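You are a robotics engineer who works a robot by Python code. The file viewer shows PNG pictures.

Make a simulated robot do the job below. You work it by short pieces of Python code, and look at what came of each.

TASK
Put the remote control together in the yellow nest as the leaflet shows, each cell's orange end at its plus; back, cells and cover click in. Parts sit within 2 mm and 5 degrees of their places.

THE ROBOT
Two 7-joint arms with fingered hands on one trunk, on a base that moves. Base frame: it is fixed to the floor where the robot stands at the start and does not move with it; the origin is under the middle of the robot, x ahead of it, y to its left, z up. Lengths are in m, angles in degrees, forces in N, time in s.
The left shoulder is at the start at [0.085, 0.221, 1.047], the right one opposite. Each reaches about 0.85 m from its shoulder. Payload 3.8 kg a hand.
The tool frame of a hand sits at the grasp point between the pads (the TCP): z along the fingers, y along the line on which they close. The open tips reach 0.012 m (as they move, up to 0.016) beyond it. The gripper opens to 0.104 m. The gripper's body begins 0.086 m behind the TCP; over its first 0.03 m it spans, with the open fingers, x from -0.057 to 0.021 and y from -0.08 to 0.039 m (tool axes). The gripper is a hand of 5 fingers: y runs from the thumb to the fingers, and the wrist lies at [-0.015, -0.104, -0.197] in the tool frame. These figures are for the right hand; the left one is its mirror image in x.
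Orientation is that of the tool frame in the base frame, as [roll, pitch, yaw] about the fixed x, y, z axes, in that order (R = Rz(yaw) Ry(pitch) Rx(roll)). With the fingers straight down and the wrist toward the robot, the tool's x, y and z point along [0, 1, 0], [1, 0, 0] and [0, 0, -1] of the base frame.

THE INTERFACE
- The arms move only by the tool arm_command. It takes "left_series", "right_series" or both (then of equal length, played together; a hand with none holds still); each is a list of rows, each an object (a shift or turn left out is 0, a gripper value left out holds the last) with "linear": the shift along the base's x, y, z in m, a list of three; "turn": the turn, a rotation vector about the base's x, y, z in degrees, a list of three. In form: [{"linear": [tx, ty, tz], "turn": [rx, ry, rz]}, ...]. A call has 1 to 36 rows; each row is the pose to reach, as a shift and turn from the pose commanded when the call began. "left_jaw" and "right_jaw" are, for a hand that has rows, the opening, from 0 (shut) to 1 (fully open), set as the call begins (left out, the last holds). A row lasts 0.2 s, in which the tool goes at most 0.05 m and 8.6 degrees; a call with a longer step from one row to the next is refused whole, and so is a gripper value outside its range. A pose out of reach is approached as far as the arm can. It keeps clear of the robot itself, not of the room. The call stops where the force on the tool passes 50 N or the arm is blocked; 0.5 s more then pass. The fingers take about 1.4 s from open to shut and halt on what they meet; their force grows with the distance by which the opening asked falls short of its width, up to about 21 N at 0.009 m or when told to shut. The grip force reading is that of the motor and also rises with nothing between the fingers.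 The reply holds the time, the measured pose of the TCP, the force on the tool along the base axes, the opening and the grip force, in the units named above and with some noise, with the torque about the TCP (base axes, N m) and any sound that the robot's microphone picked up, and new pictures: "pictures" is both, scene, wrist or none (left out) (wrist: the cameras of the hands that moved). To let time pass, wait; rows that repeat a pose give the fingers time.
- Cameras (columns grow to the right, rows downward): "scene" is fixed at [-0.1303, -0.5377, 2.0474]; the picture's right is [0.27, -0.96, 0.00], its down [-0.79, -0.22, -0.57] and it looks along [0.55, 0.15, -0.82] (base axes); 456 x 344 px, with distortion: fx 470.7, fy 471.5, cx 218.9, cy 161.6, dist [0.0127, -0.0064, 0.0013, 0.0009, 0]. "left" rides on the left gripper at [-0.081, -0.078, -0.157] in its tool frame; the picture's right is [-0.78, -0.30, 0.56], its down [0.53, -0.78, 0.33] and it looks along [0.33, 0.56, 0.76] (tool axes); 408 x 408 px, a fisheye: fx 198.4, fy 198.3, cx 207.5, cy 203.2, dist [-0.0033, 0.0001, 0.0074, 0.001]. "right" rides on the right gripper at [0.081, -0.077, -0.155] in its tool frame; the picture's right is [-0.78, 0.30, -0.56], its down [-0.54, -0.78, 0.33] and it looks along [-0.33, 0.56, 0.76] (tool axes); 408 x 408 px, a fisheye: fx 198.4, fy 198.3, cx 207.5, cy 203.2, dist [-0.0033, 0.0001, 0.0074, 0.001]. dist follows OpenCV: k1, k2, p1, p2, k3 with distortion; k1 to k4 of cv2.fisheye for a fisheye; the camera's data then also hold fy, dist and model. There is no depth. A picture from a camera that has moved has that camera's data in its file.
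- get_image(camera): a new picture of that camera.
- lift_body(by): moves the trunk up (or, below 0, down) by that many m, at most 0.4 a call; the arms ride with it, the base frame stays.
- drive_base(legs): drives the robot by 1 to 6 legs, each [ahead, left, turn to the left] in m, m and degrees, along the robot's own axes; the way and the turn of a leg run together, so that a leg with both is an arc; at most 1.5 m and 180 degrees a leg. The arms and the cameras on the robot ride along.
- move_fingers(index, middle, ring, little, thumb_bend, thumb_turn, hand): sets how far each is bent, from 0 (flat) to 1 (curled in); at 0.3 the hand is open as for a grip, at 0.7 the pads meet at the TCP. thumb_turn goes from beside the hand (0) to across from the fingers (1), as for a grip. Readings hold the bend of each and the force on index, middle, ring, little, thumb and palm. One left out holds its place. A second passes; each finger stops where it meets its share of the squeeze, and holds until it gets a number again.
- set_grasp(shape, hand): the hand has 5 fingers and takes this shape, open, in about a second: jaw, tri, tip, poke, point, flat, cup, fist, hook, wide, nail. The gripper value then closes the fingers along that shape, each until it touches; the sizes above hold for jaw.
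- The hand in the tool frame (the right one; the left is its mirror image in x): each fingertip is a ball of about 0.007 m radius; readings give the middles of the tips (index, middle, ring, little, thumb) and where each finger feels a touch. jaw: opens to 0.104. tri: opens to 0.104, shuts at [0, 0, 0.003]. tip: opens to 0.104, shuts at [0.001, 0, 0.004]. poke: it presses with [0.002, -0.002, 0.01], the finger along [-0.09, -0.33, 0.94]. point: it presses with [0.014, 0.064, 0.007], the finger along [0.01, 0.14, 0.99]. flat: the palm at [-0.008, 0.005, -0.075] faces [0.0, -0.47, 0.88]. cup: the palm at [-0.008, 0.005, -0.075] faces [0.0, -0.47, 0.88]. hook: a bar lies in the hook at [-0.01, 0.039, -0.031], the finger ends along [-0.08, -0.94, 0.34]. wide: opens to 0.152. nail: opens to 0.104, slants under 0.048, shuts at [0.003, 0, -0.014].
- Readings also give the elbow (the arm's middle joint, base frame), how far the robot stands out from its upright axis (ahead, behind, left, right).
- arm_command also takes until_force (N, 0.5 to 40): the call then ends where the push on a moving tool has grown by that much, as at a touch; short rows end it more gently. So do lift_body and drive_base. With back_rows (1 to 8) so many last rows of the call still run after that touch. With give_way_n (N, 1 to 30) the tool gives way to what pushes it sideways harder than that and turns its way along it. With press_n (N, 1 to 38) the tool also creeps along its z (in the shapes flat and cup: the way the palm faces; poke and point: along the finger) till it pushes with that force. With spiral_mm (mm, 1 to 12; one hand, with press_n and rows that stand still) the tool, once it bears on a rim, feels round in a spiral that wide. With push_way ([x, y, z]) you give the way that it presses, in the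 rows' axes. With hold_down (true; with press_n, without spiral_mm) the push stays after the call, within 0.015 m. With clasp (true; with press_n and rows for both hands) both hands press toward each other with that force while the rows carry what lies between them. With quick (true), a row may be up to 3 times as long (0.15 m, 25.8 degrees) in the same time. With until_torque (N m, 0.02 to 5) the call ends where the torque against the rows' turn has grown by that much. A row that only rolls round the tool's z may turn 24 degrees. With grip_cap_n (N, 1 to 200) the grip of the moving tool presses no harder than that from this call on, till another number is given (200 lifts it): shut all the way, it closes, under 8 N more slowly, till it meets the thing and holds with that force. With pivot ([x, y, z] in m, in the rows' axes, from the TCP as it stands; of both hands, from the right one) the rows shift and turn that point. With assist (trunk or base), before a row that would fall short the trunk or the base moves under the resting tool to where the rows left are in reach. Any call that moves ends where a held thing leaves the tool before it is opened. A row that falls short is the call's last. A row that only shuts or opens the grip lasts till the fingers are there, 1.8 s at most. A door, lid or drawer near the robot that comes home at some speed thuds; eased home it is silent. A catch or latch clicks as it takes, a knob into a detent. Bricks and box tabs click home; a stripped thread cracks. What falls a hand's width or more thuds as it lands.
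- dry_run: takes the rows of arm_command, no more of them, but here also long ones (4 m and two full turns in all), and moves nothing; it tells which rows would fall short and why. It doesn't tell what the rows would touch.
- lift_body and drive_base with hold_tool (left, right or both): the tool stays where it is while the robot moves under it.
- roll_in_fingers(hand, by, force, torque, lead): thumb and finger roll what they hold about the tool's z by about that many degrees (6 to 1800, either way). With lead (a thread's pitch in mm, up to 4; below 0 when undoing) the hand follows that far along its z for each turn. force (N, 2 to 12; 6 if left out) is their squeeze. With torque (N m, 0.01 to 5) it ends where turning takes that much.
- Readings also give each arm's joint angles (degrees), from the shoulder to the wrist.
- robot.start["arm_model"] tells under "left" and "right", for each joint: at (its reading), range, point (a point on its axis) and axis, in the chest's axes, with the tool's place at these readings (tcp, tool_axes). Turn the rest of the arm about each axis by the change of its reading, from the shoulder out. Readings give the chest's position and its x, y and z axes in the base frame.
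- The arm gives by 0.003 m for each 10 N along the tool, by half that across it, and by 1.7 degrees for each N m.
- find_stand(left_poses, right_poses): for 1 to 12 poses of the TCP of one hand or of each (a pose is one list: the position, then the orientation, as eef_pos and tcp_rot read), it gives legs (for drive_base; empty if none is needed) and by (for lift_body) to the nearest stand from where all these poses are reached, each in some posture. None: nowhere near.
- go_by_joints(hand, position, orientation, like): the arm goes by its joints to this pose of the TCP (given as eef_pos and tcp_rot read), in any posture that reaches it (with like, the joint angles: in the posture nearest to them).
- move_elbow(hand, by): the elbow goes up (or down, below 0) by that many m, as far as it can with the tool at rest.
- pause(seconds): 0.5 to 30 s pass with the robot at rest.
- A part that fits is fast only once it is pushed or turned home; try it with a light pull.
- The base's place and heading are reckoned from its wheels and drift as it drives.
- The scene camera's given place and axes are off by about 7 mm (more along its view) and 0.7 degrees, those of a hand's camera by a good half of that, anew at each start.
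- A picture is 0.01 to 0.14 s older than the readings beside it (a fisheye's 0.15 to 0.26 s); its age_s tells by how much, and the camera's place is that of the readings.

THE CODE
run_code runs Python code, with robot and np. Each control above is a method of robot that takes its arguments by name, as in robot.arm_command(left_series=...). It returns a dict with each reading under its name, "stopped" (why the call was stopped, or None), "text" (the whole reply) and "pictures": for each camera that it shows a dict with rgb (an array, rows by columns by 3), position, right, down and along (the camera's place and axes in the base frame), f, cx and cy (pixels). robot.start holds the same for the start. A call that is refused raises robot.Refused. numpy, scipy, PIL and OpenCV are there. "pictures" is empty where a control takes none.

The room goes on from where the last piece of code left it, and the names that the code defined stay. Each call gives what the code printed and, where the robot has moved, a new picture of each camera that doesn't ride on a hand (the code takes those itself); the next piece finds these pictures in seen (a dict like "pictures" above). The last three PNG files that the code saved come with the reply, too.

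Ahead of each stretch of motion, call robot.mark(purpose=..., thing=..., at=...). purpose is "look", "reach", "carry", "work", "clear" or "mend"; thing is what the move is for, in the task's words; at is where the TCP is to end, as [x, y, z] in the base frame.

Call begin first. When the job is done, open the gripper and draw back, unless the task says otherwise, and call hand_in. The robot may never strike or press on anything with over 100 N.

Request:
begin()

```text
The code runs in /workdir/runs/start0.
time: 0.0
left_eef_pos: [0.4809, -0.0643, 1.0554]
left_tcp_rot: [-179.9, -0.1, 90.0]
left_wrist_force: [0.2, 0.4, 1.0]
left_ft_torque: [-0.01, -0.02, 0.02]
left_gripper_width: 0.1035
left_grasp_force: 0.1
left_shape: jaw
left_bend: [0.3, 0.3, 0.3, 0.3, 0.3, 0.97]
left_finger forces: [0.0, 0.0, 0.0, 0.0, 0.1, 0.1]
left_fingertips: [[-0.0063, 0.0577, 0.0028], [0.0119, 0.0591, 0.0054], [0.0272, 0.0596, 0.0002], [0.043, 0.0574, -0.019], [0.0004, -0.0597, 0.0013]]
left_joint angles: [111.5, 8.5, -61.1, 99.2, 60.7, -115.2, 76.1]
left_elbow: [0.3721, 0.2388, 1.0943]
right_eef_pos: [0.3424, -0.4213, 1.1496]
right_tcp_rot: [-179.9, 0.0, 90.0]
right_wrist_force: [-0.3, 0.2, 0.1]
right_ft_torque: [0.04, 0.05, -0.02]
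right_gripper_width: 0.104
right_grasp_force: 0.0
right_shape: jaw
right_bend: [0.3, 0.3, 0.3, 0.3, 0.3, 0.97]
right_finger forces: [0.0, 0.1, 0.0, 0.0, 0.0, 0.1]
right_fingertips: [[0.0053, 0.0574, 0.0028], [-0.0111, 0.0588, 0.0042], [-0.0283, 0.059, 0.0001], [-0.0437, 0.0561, -0.019], [0.0004, -0.0591, 0.0024]]
right_joint angles: [6.2, 87.3, 72.3, 111.4, 98.3, -115.2, 20.9]
right_elbow: [0.1002, -0.5117, 1.0596]
trunk travel left (down, up): [-0.137, 0.319]
robot x, y, heading: [-0.0014, 0.0005, 0.0]
stands out: [0.557, 0.373, 0.358, 0.575]
chest position: [0.0467, -0.0002, 1.0575]
chest axes: [[0.9649, 0.0, -0.2626], [0.0, 1.0, 0.0001], [0.2626, -0.0001, 0.9649]]
at 0 s; pictures: scene
```

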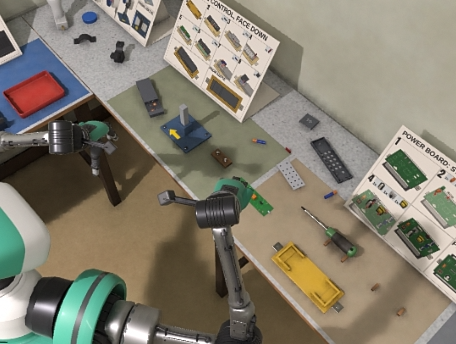

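```python
from PIL import Image
import cv2, json
print(robot.start.keys())
print(robot.start['pictures'].keys())
s=robot.start['pictures']['scene']
print({k:v for k,v in s.items() if k!='rgb'})
def save(p,name,scale=3,crop=None):
    a=p['rgb'] if isinstance(p,dict) else p
    if crop: a=a[crop[1]:crop[3],crop[0]:crop[2]]
    im=Image.fromarray(np.ascontiguousarray(a).astype('uint8'))
    im=im.resize((int(im.width*scale),int(im.height*scale)),Image.BICUBIC); im.save(name)
save(s,'scene.png',3)
L=robot.get_image(camera='left'); R=robot.get_image(camera='right')
print(L.keys())
save(L['pictures']['left'],'l.png',2.5); save(R['pictures']['right'],'r.png',2.5)
print({k:v for k,v in L['pictures']['left'].items() if k!='rgb'})
print(robot.start['arm_model'])
```

```text
dict_keys(['stopped', 'text', 'time', 'left_eef_pos', 'left_tcp_rot', 'left_wrist_force', 'left_ft_torque', 'left_gripper_width', 'left_grasp_force', 'left_shape', 'left_bend', 'left_finger forces', 'left_fingertips', 'left_joint angles', 'left_elbow', 'right_eef_pos', 'right_tcp_rot', 'right_wrist_force', 'right_ft_torque', 'right_gripper_width', 'right_grasp_force', 'right_shape', 'right_bend', 'right_finger forces', 'right_fingertips', 'right_joint angles', 'right_elbow', 'trunk travel left (down, up)', 'robot x, y, heading', 'stands out', 'chest position', 'chest axes', 'pictures', 'arm_model'])
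dict_keys(['scene', 'right', 'left'])
{'position': array([-0.1303, -0.5377,  2.0474]), 'right': array([ 0.2678, -0.9635,  0.    ]), 'down': array([-0.7887, -0.2192, -0.5744]), 'along': array([ 0.5534,  0.1538, -0.8186]), 'f': 470.7, 'cx': 218.9, 'cy': 161.6, 'fy': 471.5, 'dist': array([ 0.0127, -0.0064,  0.0013,  0.0009,  0.    ]), 'model': 'radial', 'age_s': 0.087}
dict_keys(['stopped', 'text', 'taken', 'pictures'])
{'position': array([ 0.4022, -0.1459,  1.2136]), 'right': array([-0.2967, -0.7757, -0.557 ]), 'down': array([-0.7768,  0.5353, -0.3317]), 'along': array([ 0.5555,  0.3343, -0.7614]), 'f': 198.4, 'cx': 207.5, 'cy': 203.2, 'fy': 198.3, 'dist': array([-0.0033,  0.0001,  0.0074,  0.001 ]), 'model': 'fisheye', 'age_s': 0.196}
{'left': {'at': [111.47, 8.5, -61.14, 99.23, 60.69, -115.17, 76.12], 'range': [[-66.0, 170.0], [-23.0, 147.0], [-147.0, 147.0], [2.0, 144.0], [-164.0, 164.0], [-115.0, 115.0], [-172.0, 172.0]], 'point': [[0.0397, 0.1522, 0.0002], [0.0397, 0.2212, 0.0002], [0.1203, 0.2342, 0.0319], [0.3067, 0.2388, 0.1206], [0.312, 0.1468, 0.1789], [0.2667, -0.0492, 0.2753], [0.3102, -0.0492, 0.2416]], 'axis': [[0.0, -1.0, 0.0001], [-0.3662, 0.0001, 0.9305], [-0.9203, -0.1479, -0.3622], [0.3871, -0.4775, -0.7888], [0.2031, 0.8786, -0.4322], [-0.5948, -0.2399, -0.7672], [-0.7903, 0.0, 0.6127]], 'slides': [False, False, False, False, False, False, False], 'tcp': [0.4193, -0.0642, 0.1124], 'tool_axes': [[0.0, 1.0, -0.0001], [0.9649, 0.0001, 0.2625], [0.2625, -0.0001, -0.9649]]}, 'right': {'at': [6.23, 87.33, 72.33, 111.44, 98.34, -115.17, 20.91], 'range': [[-66.0, 170.0], [-23.0, 147.0], [-147.0, 147.0], [2.0, 144.0], [-164.0, 164.0], [-115.0, 115.0], [-172.0, 172.0]], 'point': [[0.0396, -0.1519, 0.0002], [0.0396, -0.221, 0.0002], [0.0401, -0.3085, -0.0038], [0.047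, -0.514, 0.0157], [0.0684, -0.508, 0.1224], [0.1092, -0.4358, 0.3295], [0.1526, -0.4358, 0.2957]], 'axis': [[0.0, -1.0, 0.0001], [-0.9941, 0.0, -0.1087], [0.005, -0.9989, -0.0462], [-0.9801, -0.0141, 0.1978], [0.1827, 0.3238, 0.9283], [0.2184, -0.934, 0.2828], [0.7899, -0.0009, -0.6132]], 'slides': [False, False, False, False, False, False, False], 'tcp': [0.2616, -0.421, 0.1664], 'tool_axes': [[0.0004, 1.0, -0.001], [0.9651, -0.0002, 0.2618], [0.2618, -0.001, -0.9651]]}}
at 0 s; pictures: scene.png, l.png, r.png
```

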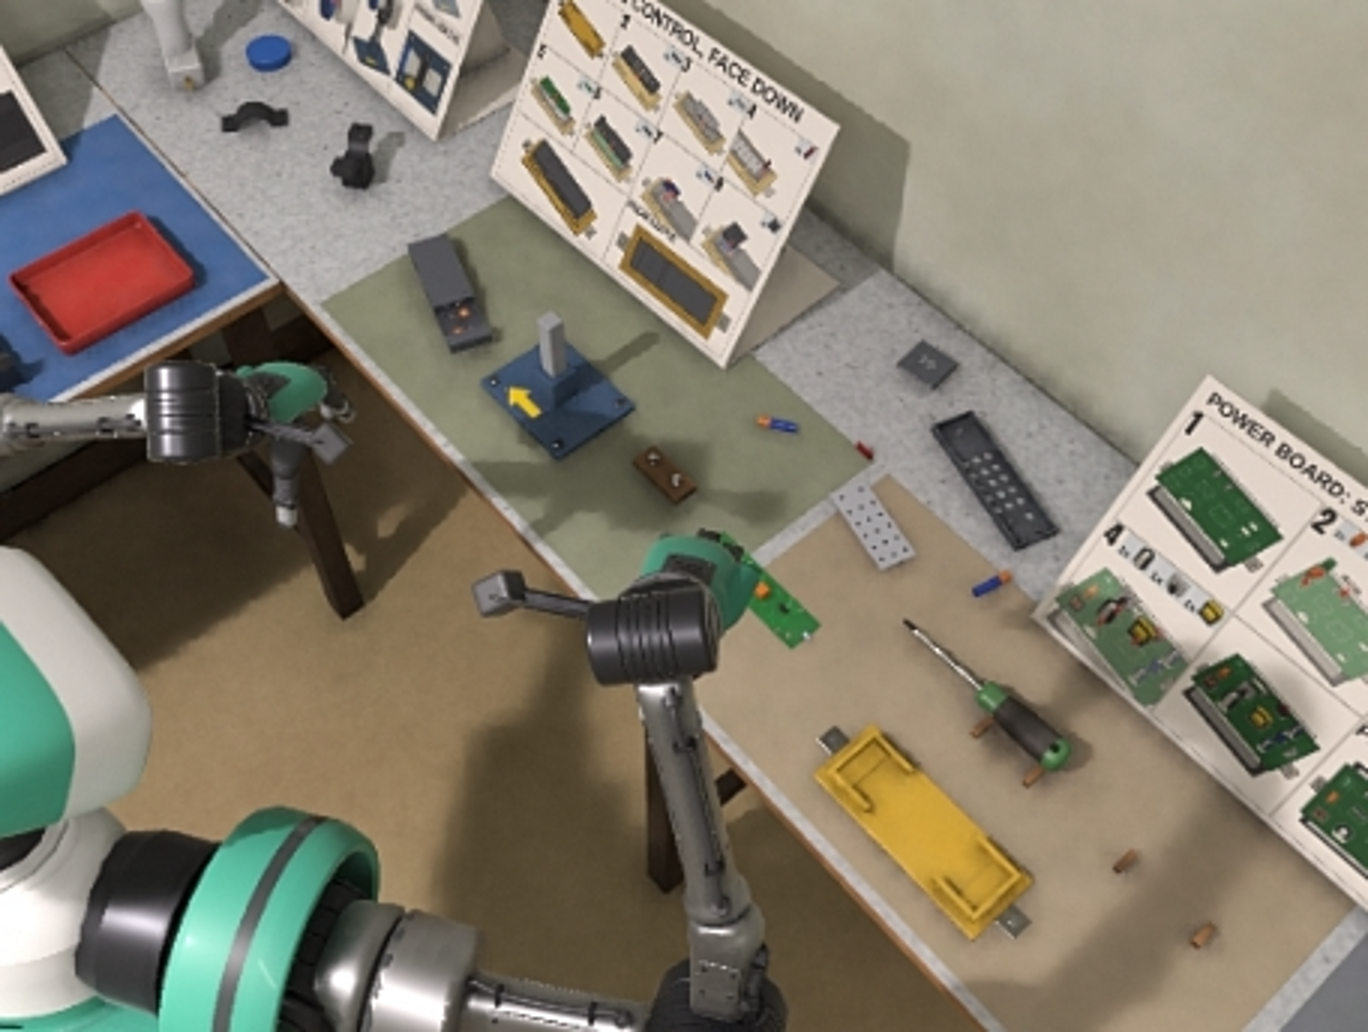

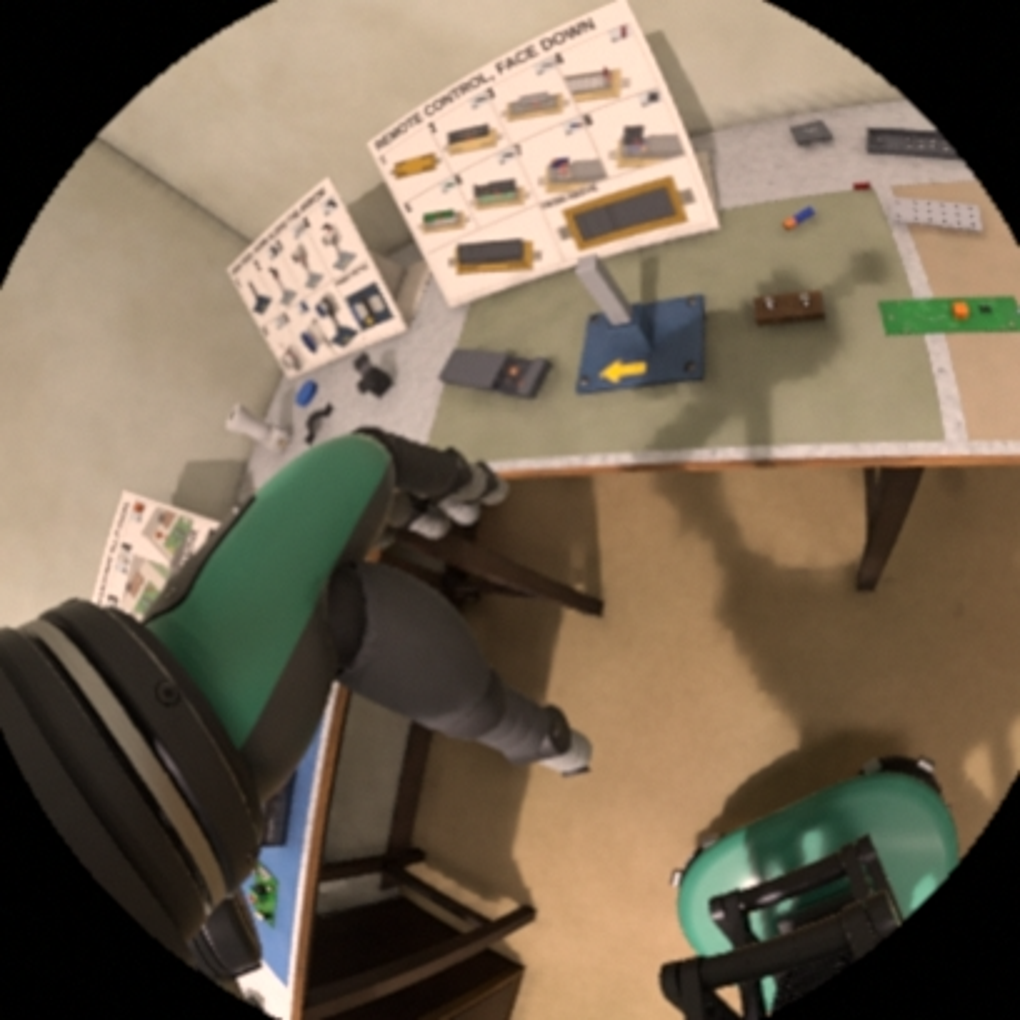

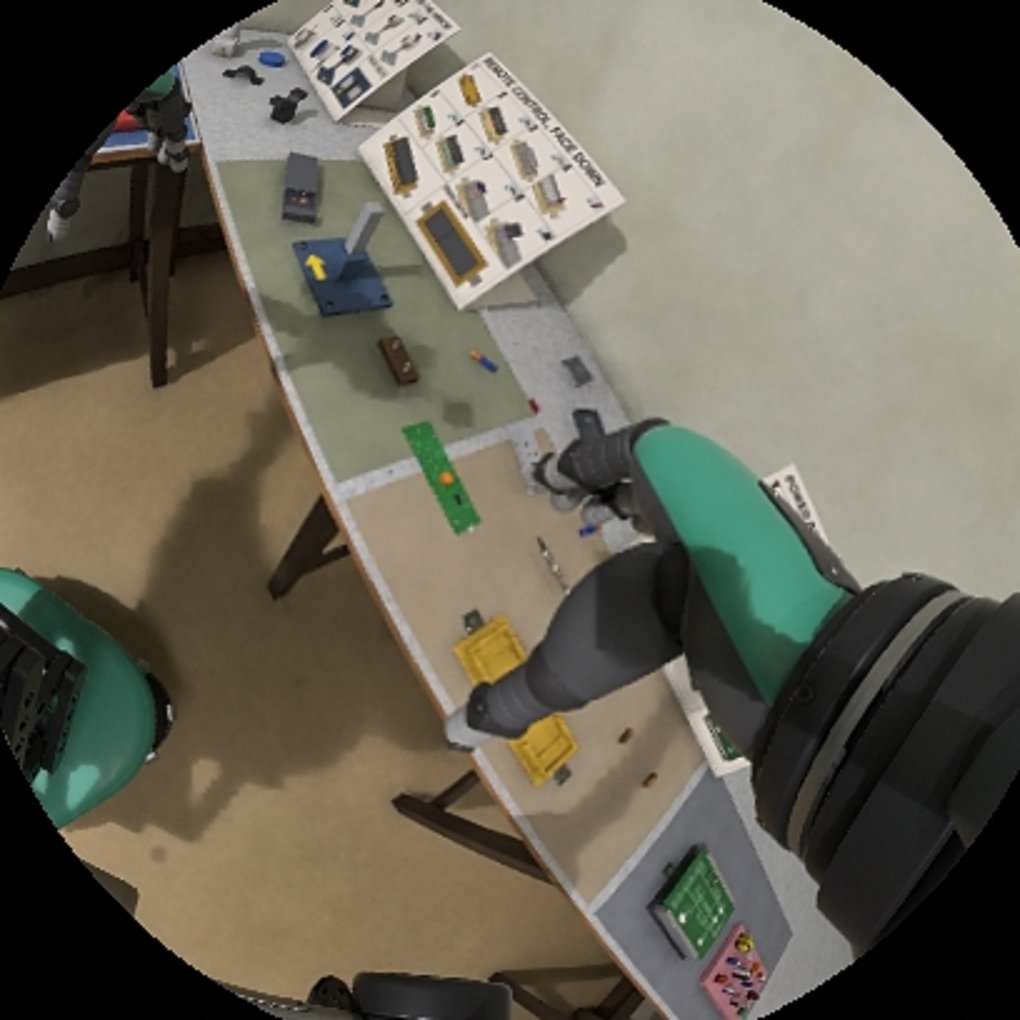

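```python
from scipy.spatial.transform import Rotation as Rot
import time, pickle
def grab(cam,n=6):
    ps=[robot.get_image(camera=cam)['pictures'][cam] for _ in range(n)]
    p=dict(ps[-1]); p['rgb']=np.mean([q['rgb'].astype(float) for q in ps],0)
    for k in ('position','right','down','along'): p[k]=np.mean([np.array(q[k]) for q in ps],0)
    return p
def save(p,name,scale=3,crop=None,sharp=0,gamma=1):
    a=p['rgb'] if isinstance(p,dict) else p
    a=np.asarray(a,float)
    if crop: a=a[crop[1]:crop[3],crop[0]:crop[2]]
    a=cv2.resize(a,None,fx=scale,fy=scale,interpolation=cv2.INTER_CUBIC)
    if sharp: a=a+sharp*(a-cv2.GaussianBlur(a,(0,0),scale*1.0))
    a=255*(np.clip(a,0,255)/255)**gamma
    Image.fromarray(a.astype('uint8')).save(name)
def camR(p): return np.array([p['right'],p['down'],p['along']],float)
def proj(p,X):
    X=np.asarray(X,float); c=(X-np.array(p['position']))@camR(p).T
    d=p['dist']
    if p['model']=='fisheye':
        r=np.hypot(c[...,0],c[...,1])+1e-12; th=np.arctan2(r,c[...,2])
        td=th*(1+d[0]*th**2+d[1]*th**4+d[2]*th**6+d[3]*th**8)
        x=c[...,0]/r*td; y=c[...,1]/r*td
    else:
        a=c[...,0]/c[...,2]; b=c[...,1]/c[...,2]; r2=a*a+b*b
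        k=1+d[0]*r2+d[1]*r2**2+d[4]*r2**3
        x=a*k+2*d[2]*a*b+d[3]*(r2+2*a*a); y=b*k+d[2]*(r2+2*b*b)+2*d[3]*a*b
    return np.stack([p['f']*x+p['cx'],p['fy']*y+p['cy']],-1)
def ray(p,uv):
    u,v=uv; x=(u-p['cx'])/p['f']; y=(v-p['cy'])/p['fy']; d=p['dist']
    if p['model']=='fisheye':
        td=np.hypot(x,y)+1e-12; th=td
        for _ in range(20): th=td/(1+d[0]*th**2+d[1]*th**4+d[2]*th**6+d[3]*th**8)
        c=np.array([x/td*np.sin(th),y/td*np.sin(th),np.cos(th)])
    else:
        a,b=x,y
        for _ in range(20):
            r2=a*a+b*b; k=1+d[0]*r2+d[1]*r2**2+d[4]*r2**3
            a=(x-2*d[2]*a*b-d[3]*(r2+2*a*a))/k; b=(y-d[2]*(r2+2*b*b)-2*d[3]*a*b)/k
        c=np.array([a,b,1.]); c/=np.linalg.norm(c)
    return c@camR(p)
def onz(p,uv,z):
    r=ray(p,uv); o=np.array(p['position']); return o+r*(z-o[2])/r[2]
def tri(*obs):
    A=np.zeros((3,3)); b=np.zeros(3)
    for p,uv in obs:
        r=ray(p,uv); M=np.eye(3)-np.outer(r,r); A+=M; b+=M@np.array(p['position'])
    X=np.linalg.solve(A,b)
    return X,[np.round(proj(p,X)-np.array(uv),1) for p,uv in obs]
np.set_printoptions(precision=4,suppress=True,linewidth=160)
t=time.time()
S0=grab('scene',8); L0=grab('left',8); R0=grab('right',8)
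print(time.time()-t)
save(S0,'a.png',9,(155,0,290,130),0.7)
save(L0,'b.png',8,(140,0,300,130),0.7)
save(S0,'c.png',6,(230,100,400,320),0.7)
```

```text
10.739665985107422
at 0 s; pictures: a.png, b.png, c.png
```

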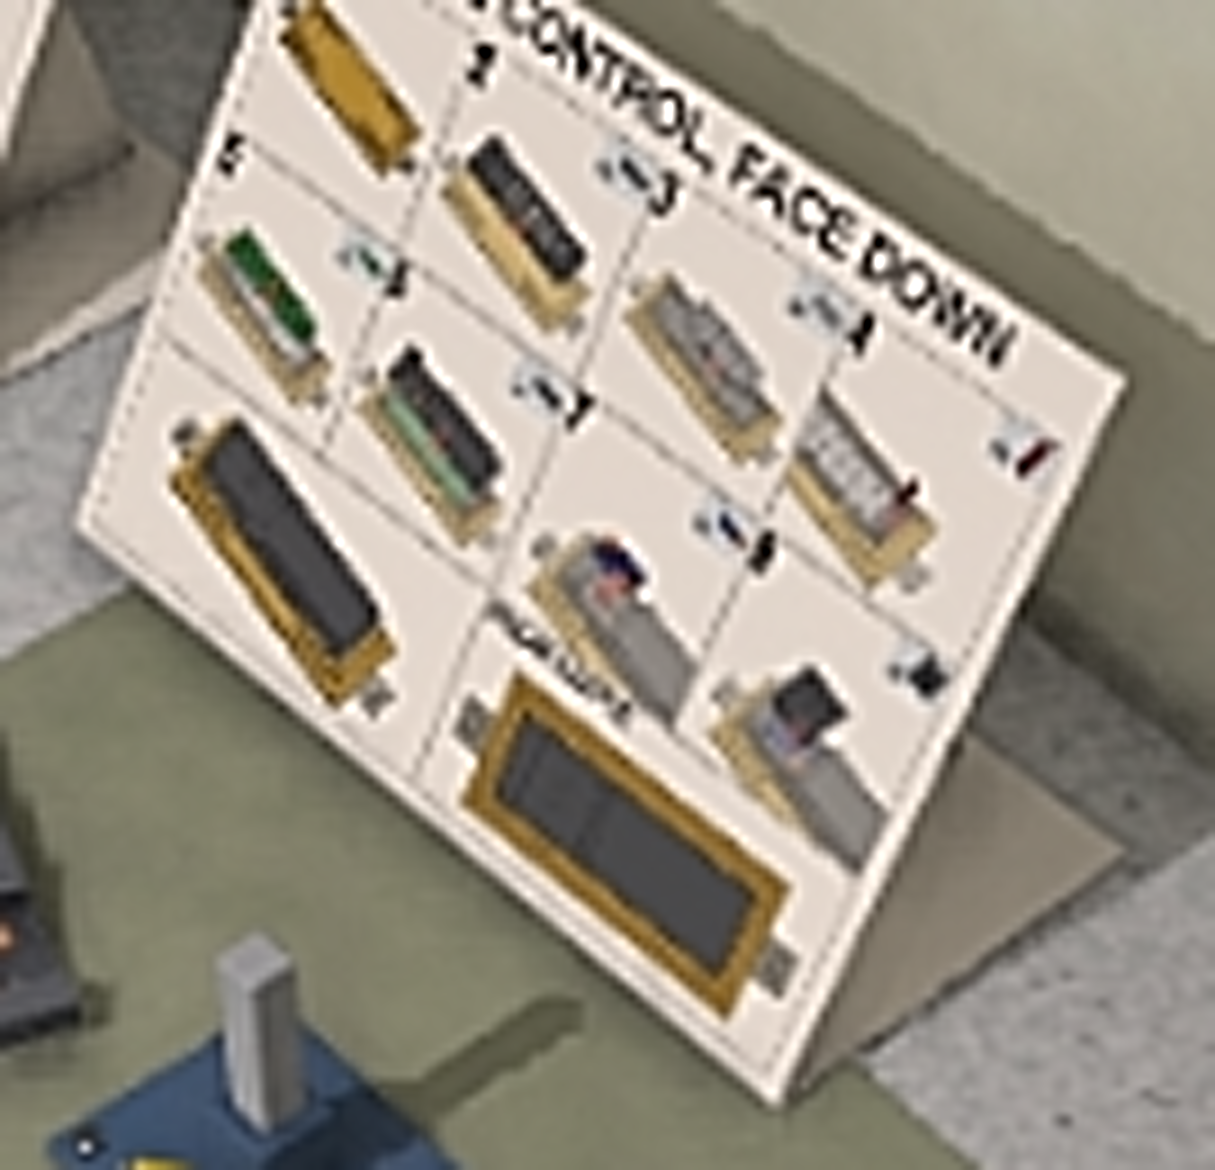

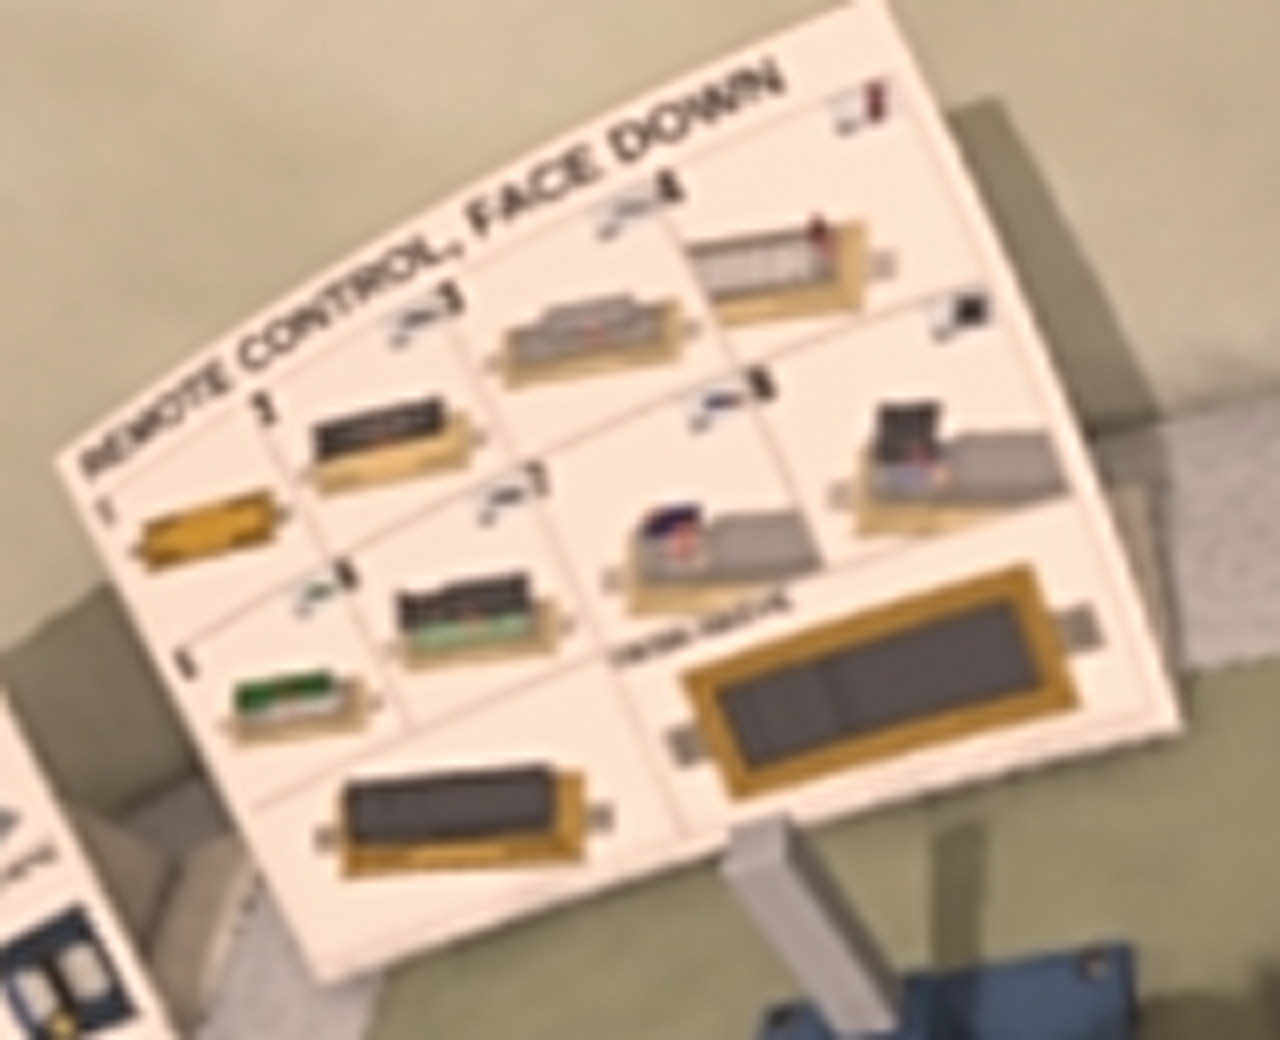

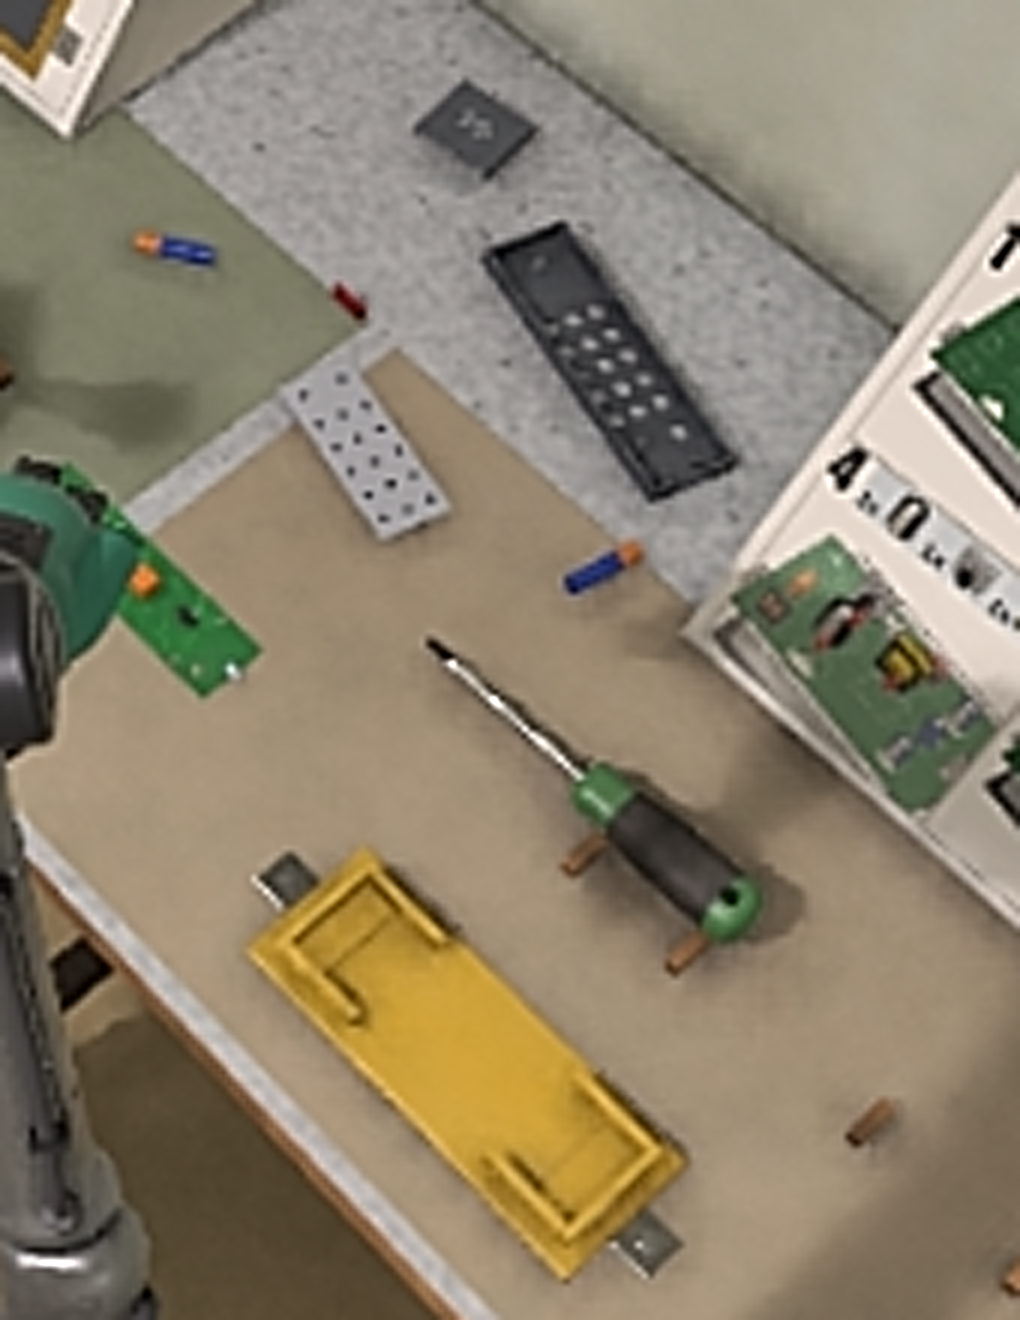

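```python
pts={'cell1':((777/3,424/3),(799/2.5,218/2.5),(484/2.5,361/2.5)),
'red':((864/3,450/3),(861/2.5,186/2.5),(533/2.5,406/2.5)),
'cover':((927/3,364/3),(811/2.5,132/2.5),(577/2.5,371/2.5)),
'orange':((763/3,590/3),(961/2.5,311/2.5),(446/2.5,479/2.5)),
'brown':((665/3,473/3),(789/2.5,307/2.5),(398/2.5,360/2.5)),
'arrow':((523/3,402/3),(622/2.5,372/2.5),(316/2.5,268/2.5)),
'back':((461/3,313/3),(513/2.5,371/2.5),(303/2.5,200/2.5))}
for k,(a,b,c) in pts.items():
    a,b,c=[np.array(x)-0.5 for x in (a,b,c)]
    print(k,tri((S0,a),(L0,b),(R0,c)),tri((L0,b),(R0,c))[0])
```

```text
cell1 (array([ 0.7977, -0.4152,  0.8292]), [array([0.5, 2.6]), array([-1. , -0.6]), array([ 0.3, -1.4])]) [ 0.7952 -0.4172  0.8262]
red (array([ 0.7882, -0.5118,  0.8277]), [array([0.3, 2.9]), array([-0.8, -0.4]), array([ 0.7, -1.7])]) [ 0.785  -0.5135  0.8248]
cover (array([ 0.9213, -0.5581,  0.8304]), [array([0.5, 3.1]), array([-1.1, -0.1]), array([ 0.8, -1.6])]) [ 0.9122 -0.5571  0.8313]
orange (array([ 0.5882, -0.4453,  0.8343]), [array([-0.3,  2.3]), array([-0.6, -1.7]), array([ 0.1, -1.2])]) [ 0.587  -0.4472  0.8295]
brown (array([ 0.702 , -0.3162,  0.8302]), [array([0.7, 2.6]), array([-0.9, -0.9]), array([-0. , -1.8])]) [ 0.7034 -0.3193  0.8226]
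arrow (array([ 0.7719, -0.1366,  0.8101]), [array([1.7, 1.5]), array([-1. ,  0.1]), array([-0.6, -1.3])]) [ 0.7764 -0.1387  0.8027]
back (array([ 0.8835, -0.0238,  0.8081]), [array([2.1, 0.7]), array([-0.9,  0.8]), array([-0.6, -0.9])]) [ 0.887  -0.0264  0.8044]
at 0 s; pictures: none, as the robot has not moved
```

```python
from PIL import ImageDraw
def ortho(p,c,size,z,res=0.001,ang=0,grid=0.05,name=None,gamma=1,sharp=0,marks=None):
    # picture up = direction ang (deg from +x), right = 90 deg clockwise of it
    w=int(size[0]/res); h=int(size[1]/res); a=np.radians(ang)
    up=np.array([np.cos(a),np.sin(a)]); rt=np.array([np.sin(a),-np.cos(a)])
    U,V=np.meshgrid((np.arange(w)-(w-1)/2)*res,((h-1)/2-np.arange(h))*res)
    X=np.stack([c[0]+U*rt[0]+V*up[0],c[1]+U*rt[1]+V*up[1],np.full(U.shape,z)],-1)
    uv=proj(p,X).astype('float32')
    im=cv2.remap(p['rgb'].astype('float32'),uv[...,0],uv[...,1],cv2.INTER_CUBIC)
    if sharp: im=im+sharp*(im-cv2.GaussianBlur(im,(0,0),0.001/res))
    im=255*(np.clip(im,0,255)/255)**gamma
    I=Image.fromarray(im.astype('uint8')); D=ImageDraw.Draw(I,'RGBA')
    def px(q):
        d=np.array(q[:2])-np.array(c[:2]); return ((w-1)/2+d@rt/res,(h-1)/2-d@up/res)
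    if grid:
        if ang==0:
            for x in np.arange(np.ceil((c[0]-size[1]/2)/grid)*grid,c[0]+size[1]/2,grid):
                y=px((x,c[1]))[1]; D.line([(0,y),(w,y)],fill=(0,255,255,60)); D.text((2,y),'%.3f'%x,fill=(255,0,0,255))
            for yy in np.arange(np.ceil((c[1]-size[0]/2)/grid)*grid,c[1]+size[0]/2,grid):
                x=px((c[0],yy))[0]; D.line([(x,0),(x,h)],fill=(0,255,255,60)); D.text((x,2),'%.3f'%yy,fill=(255,0,0,255))
        else:
            for k in range(-40,41):
                x=(w-1)/2+k*grid/res; y=(h-1)/2-k*grid/res
                D.line([(x,0),(x,h)],fill=(0,255,255,110 if k==0 else 50)); D.text((x+2,2),'%.0f'%(k*grid*1000),fill=(255,0,0,255))
                D.line([(0,y),(w,y)],fill=(0,255,255,110 if k==0 else 50)); D.text((2,y),'%.0f'%(k*grid*1000),fill=(255,0,0,255))
    if marks is not None:
        for q in marks:
            x,y=px(q); D.line([(x-5,y),(x+5,y)],fill=(255,0,255,255)); D.line([(x,y-5),(x,y+5)],fill=(255,0,255,255))
    if name: I.save(name)
    return I
ortho(S0,(0.65,-0.4),(1.2,0.9),0.82,0.001,name='a.png');
ortho(R0,(0.65,-0.4),(1.2,0.9),0.82,0.001,name='b.png');
ortho(L0,(0.65,-0.4),(1.2,0.9),0.82,0.001,name='c.png');
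```

```text
at 0 s; pictures: a.png, b.png, c.png
```

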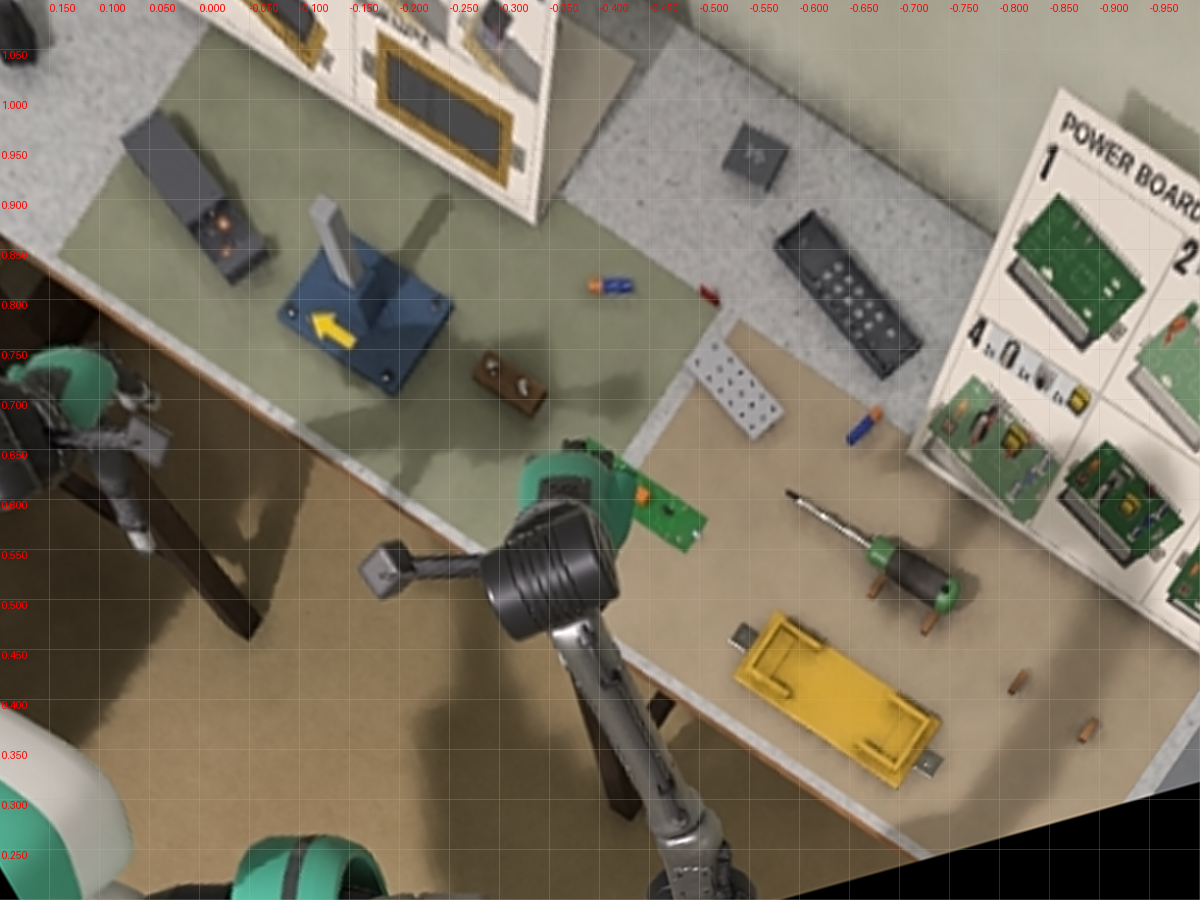

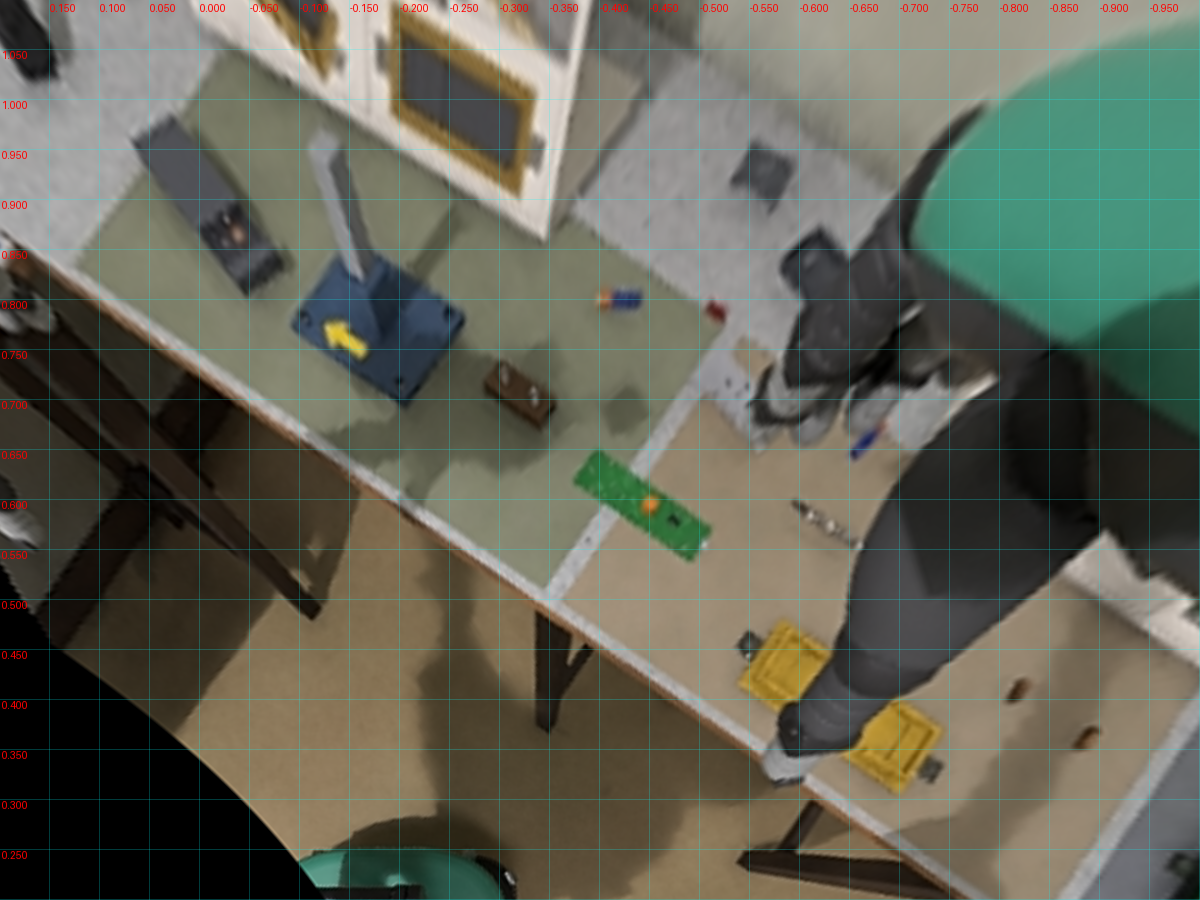

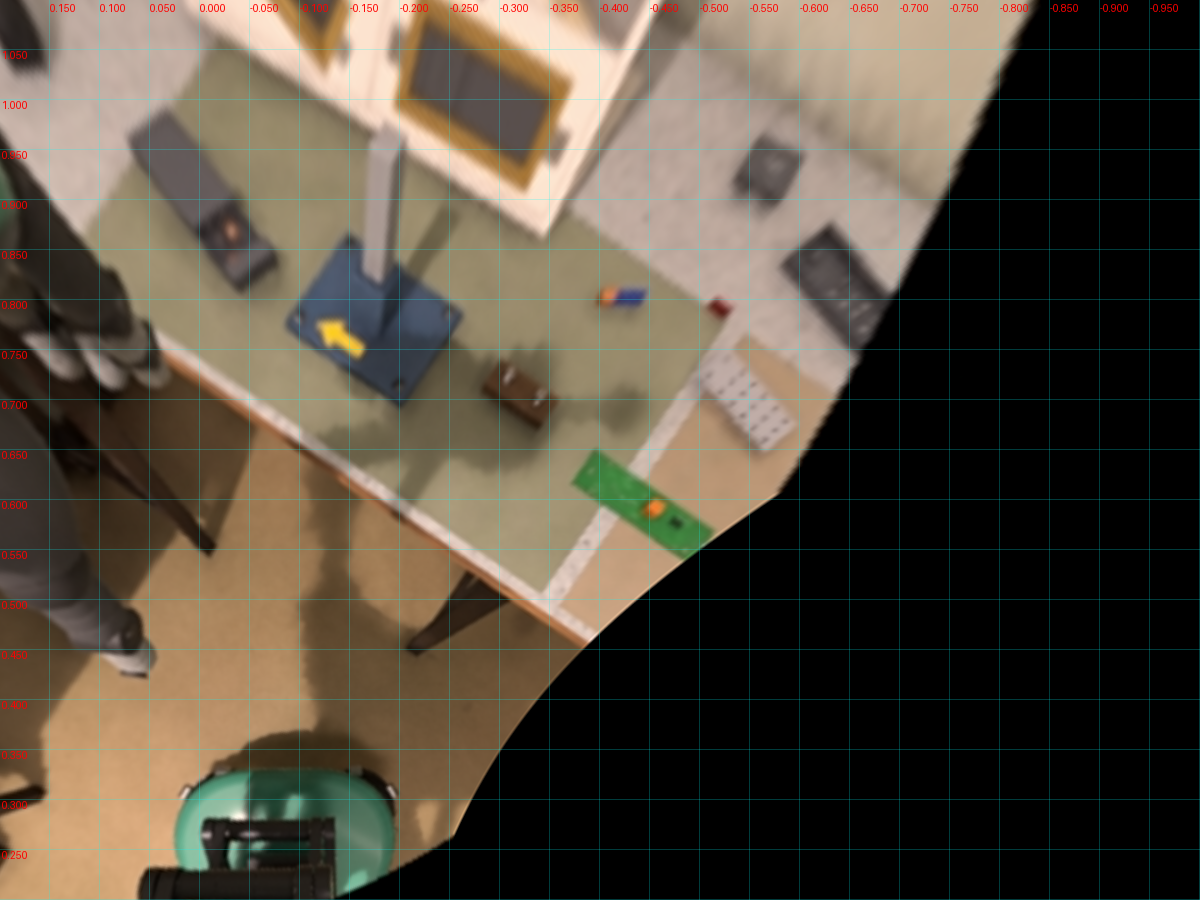

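```python
TH=-33.8
def toB(X):
    a=np.radians(TH); X=np.asarray(X); return np.array([X[0]*np.cos(a)+X[1]*np.sin(a),-X[0]*np.sin(a)+X[1]*np.cos(a),*X[2:]])
def fromB(X):
    a=np.radians(TH); X=np.asarray(X); return np.array([X[0]*np.cos(a)-X[1]*np.sin(a),X[0]*np.sin(a)+X[1]*np.cos(a),*X[2:]])
for n,p,uv in [('footS1',S0,(660/3,888/3)),('footS2',S0,(350/3,615/3)),('footR1',R0,(278/2.5,597/2.5)),('footR2',R0,(160/2.5,385/2.5)),('footR3',R0,(395/2.5,802/2.5)),('footR4',R0,(495/2.5,975/2.5)),('footL1',L0,(866/2.5,588/2.5)),('footL2',L0,(600/2.5,608/2.5))]:
    X=onz(p,uv,0); print(n,X,toB(X))
for z in (0.1,0.2,0.3): print(z,onz(L0,(790/2.5,790/2.5),z),onz(R0,(155/2.5,720/2.5),z))
print(tri((L0,(890/2.5,762/2.5)),(R0,(165/2.5,715/2.5))))
ortho(R0,(0.3,-0.3),(2.4,2.0),0.0,0.002,ang=TH,grid=0.1,name='a.png',gamma=0.7);
ortho(L0,(0.3,-0.3),(2.4,2.0),0.0,0.002,ang=TH,grid=0.1,name='b.png',gamma=0.7);
print(toB((0.3,-0.3)))
```

```text
footS1 [ 0.557  -0.3516  0.    ] [0.6585 0.0177 0.    ]
footS2 [0.863  0.2678 0.    ] [0.5681 0.7026 0.    ]
footR1 [ 0.5476 -0.3713  0.    ] [ 0.6616 -0.0039  0.    ]
footR2 [0.858  0.2593 0.    ] [0.5687 0.6928 0.    ]
footR3 [ 0.187  -0.8832  0.    ] [ 0.6467 -0.6299  0.    ]
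footR4 [-0.2868 -1.3953  0.    ] [ 0.5378 -1.319   0.    ]
footL1 [ 0.5419 -0.3528  0.    ] [0.6466 0.0082 0.    ]
footL2 [ 0.8562  0.2679 -0.    ] [ 0.5625  0.6989 -0.    ]
0.1 [ 0.2294 -0.0007  0.1   ] [ 0.1212 -0.2443  0.1   ]
0.2 [ 0.2449 -0.0137  0.2   ] [ 0.1332 -0.2523  0.2   ]
0.3 [ 0.2604 -0.0267  0.3   ] [ 0.1453 -0.2603  0.3   ]
(array([ 0.1063, -0.2354, -0.271 ]), [array([-0. ,  0.1]), array([ 0.1, -0. ])])
[ 0.4162 -0.0824]
at 0 s; pictures: a.png, b.png
```

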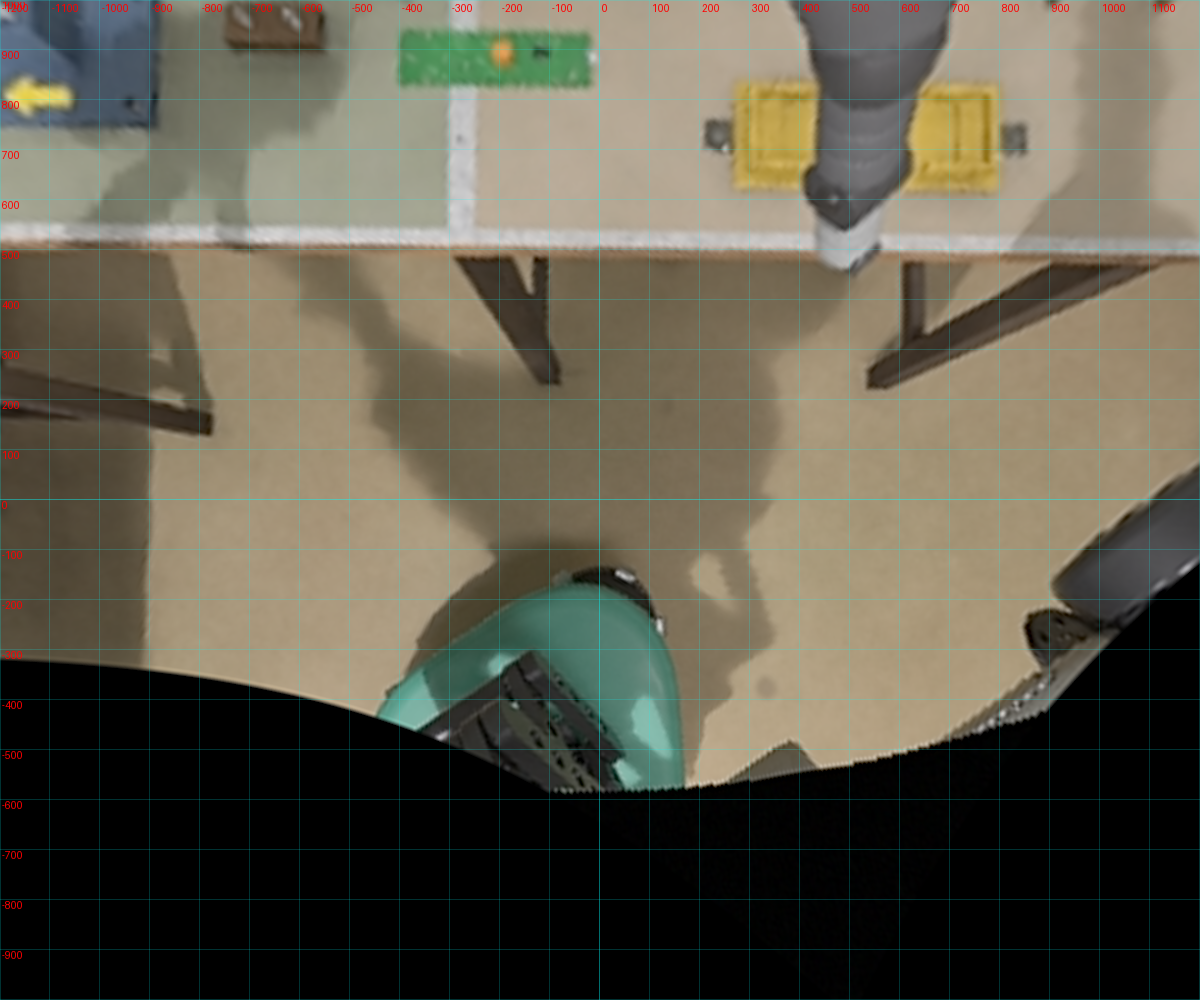

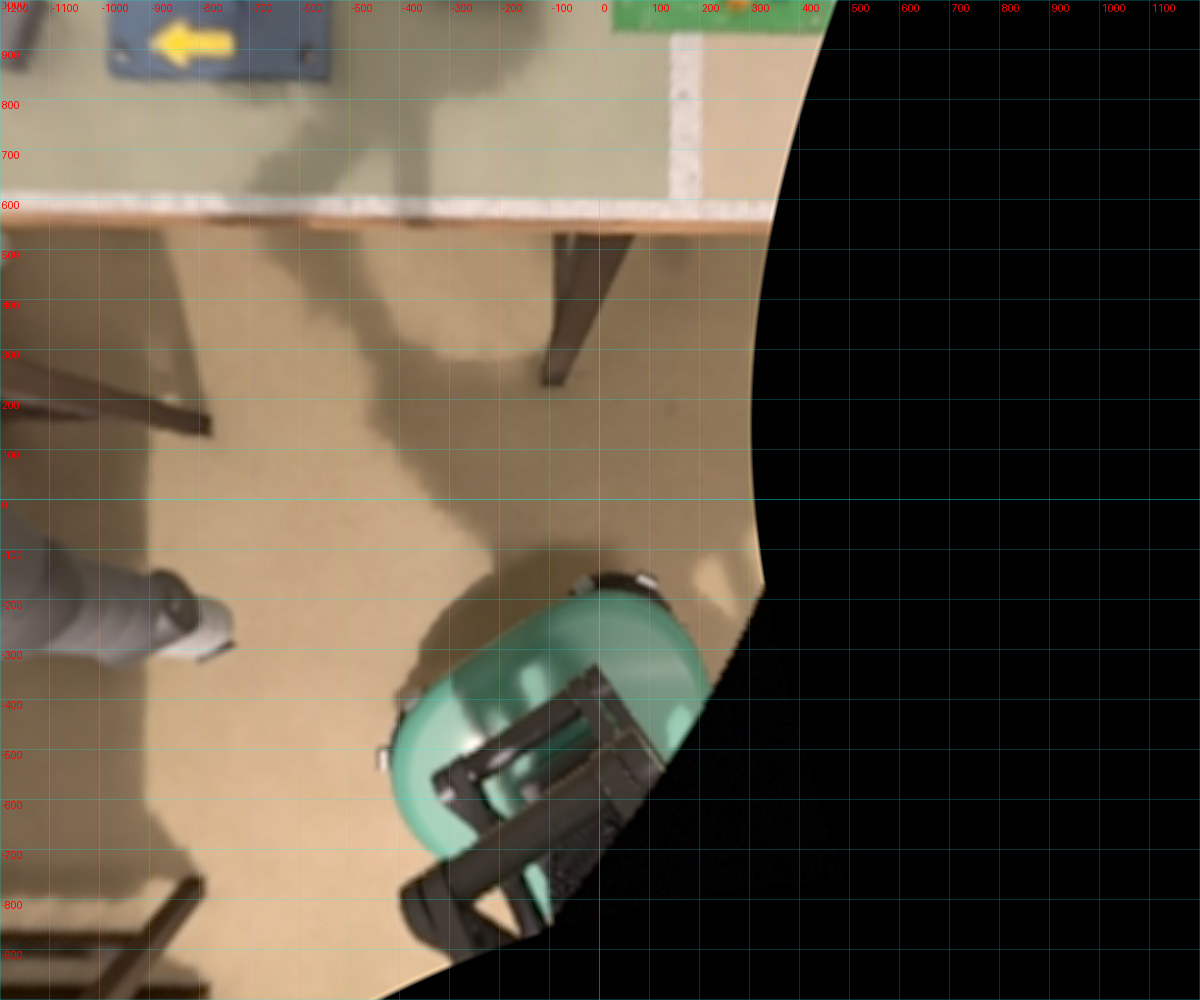

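```python
from scipy.optimize import least_squares
TH=-35.0
AM=robot.start['arm_model']
def fk_chest(hand,q,elbow=False):
    m=AM[hand]; R=np.eye(3); t=np.zeros(3); pts=[]
    for i in range(7):
        ax=np.array(m['axis'][i]); ax=ax/np.linalg.norm(ax); p=np.array(m['point'][i])
        pts.append(R@p+t)
        Ri=Rot.from_rotvec(ax*np.radians(q[i]-m['at'][i])).as_matrix()
        t=R@(p-Ri@p)+t; R=R@Ri
    P=R@np.array(m['tcp'])+t; A=R@np.array(m['tool_axes']).T
    return (P,A,np.array(pts)) if elbow else (P,A)
st=robot.start
Cp=np.array(st['chest position']); CA=np.array(st['chest axes']).T
for h in ('left','right'):
    P,A,pts=fk_chest(h,st[h+'_joint angles'],True); print(Cp+CA@P,Rot.from_matrix(CA@A).as_euler('xyz',True)); print(Cp+pts@CA.T)
def Rdown(yaw):  # tool straight down; yaw = heading of tool y (thumb->fingers) in deg
    return Rot.from_euler('xyz',[180,0,90+yaw],degrees=True).as_matrix()
print(Rdown(0))
for k,v in dict(nest=(0.40,-0.637),shell=(0.80,-0.65),cover=(0.935,-0.56),mat=(0.705,-0.545),red=(0.795,-0.515),c1=(0.805,-0.415),c2=(0.665,-0.668),board=(0.595,-0.44),back=(0.89,0.0)).items(): print(k,toB(v))
def pose(X,R): return [float(x) for x in X]+[float(x) for x in Rot.from_matrix(R).as_euler('xyz',True)]
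rp=[pose(fromB((0.69,-0.29,0.83)),Rdown(TH)),pose(fromB((1.03,-0.075,0.83)),Rdown(TH-15))]
print(robot.find_stand(right_poses=rp))
rp+= [pose(fromB((1.09,0.075,0.83)),Rdown(TH))]
print(robot.find_stand(right_poses=rp))
print(robot.find_stand(right_poses=rp,left_poses=[pose(fromB((0.73,0.51,0.83)),Rdown(TH-20))]))
```

```text
[ 0.4808 -0.0643  1.0562] [179.9999   0.0082  90.0213]
[[ 0.0851  0.152   1.0473]
 [ 0.0851  0.221   1.0473]
 [ 0.1711  0.234   1.0568]
 [ 0.3743  0.2386  1.0935]
 [ 0.3947  0.1466  1.1485]
 [ 0.3764 -0.0493  1.2535]
 [ 0.4095 -0.0493  1.2096]]
[ 0.3429 -0.4216  1.149 ] [-179.8771    0.0195   89.9364]
[[ 0.085  -0.1521  1.0473]
 [ 0.085  -0.2212  1.0473]
 [ 0.0844 -0.3087  1.0432]
 [ 0.0962 -0.5142  1.0601]
 [ 0.1449 -0.5083  1.1574]
 [ 0.2389 -0.4364  1.3465]
 [ 0.2719 -0.4364  1.3024]]
[[ 0.  1.  0.]
 [ 1. -0. -0.]
 [ 0.  0. -1.]]
nest [ 0.693  -0.2924]
shell [ 1.0281 -0.0736]
cover [1.0871 0.0776]
mat [ 0.8901 -0.0421]
red [0.9466 0.0341]
c1 [0.8975 0.1218]
c2 [ 0.9279 -0.1658]
board [ 0.7398 -0.0191]
back [0.729  0.5105]
{'stopped': None, 'text': 'legs: [[0.225, -0.075, 0.0]]\nby: 0.0', 'legs': [[0.225, -0.075, 0.0]], 'by': 0.0, 'pictures': {}}
{'stopped': None, 'text': 'legs: [[0.3, -0.075, 0.0]]\nby: -0.1', 'legs': [[0.3, -0.075, 0.0]], 'by': -0.1, 'pictures': {}}
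{'stopped': None, 'text': 'legs: [[0.3, -0.075, 0.0]]\nby: -0.1', 'legs': [[0.3, -0.075, 0.0]], 'by': -0.1, 'pictures': {}}
at 0 s; pictures: scene
```

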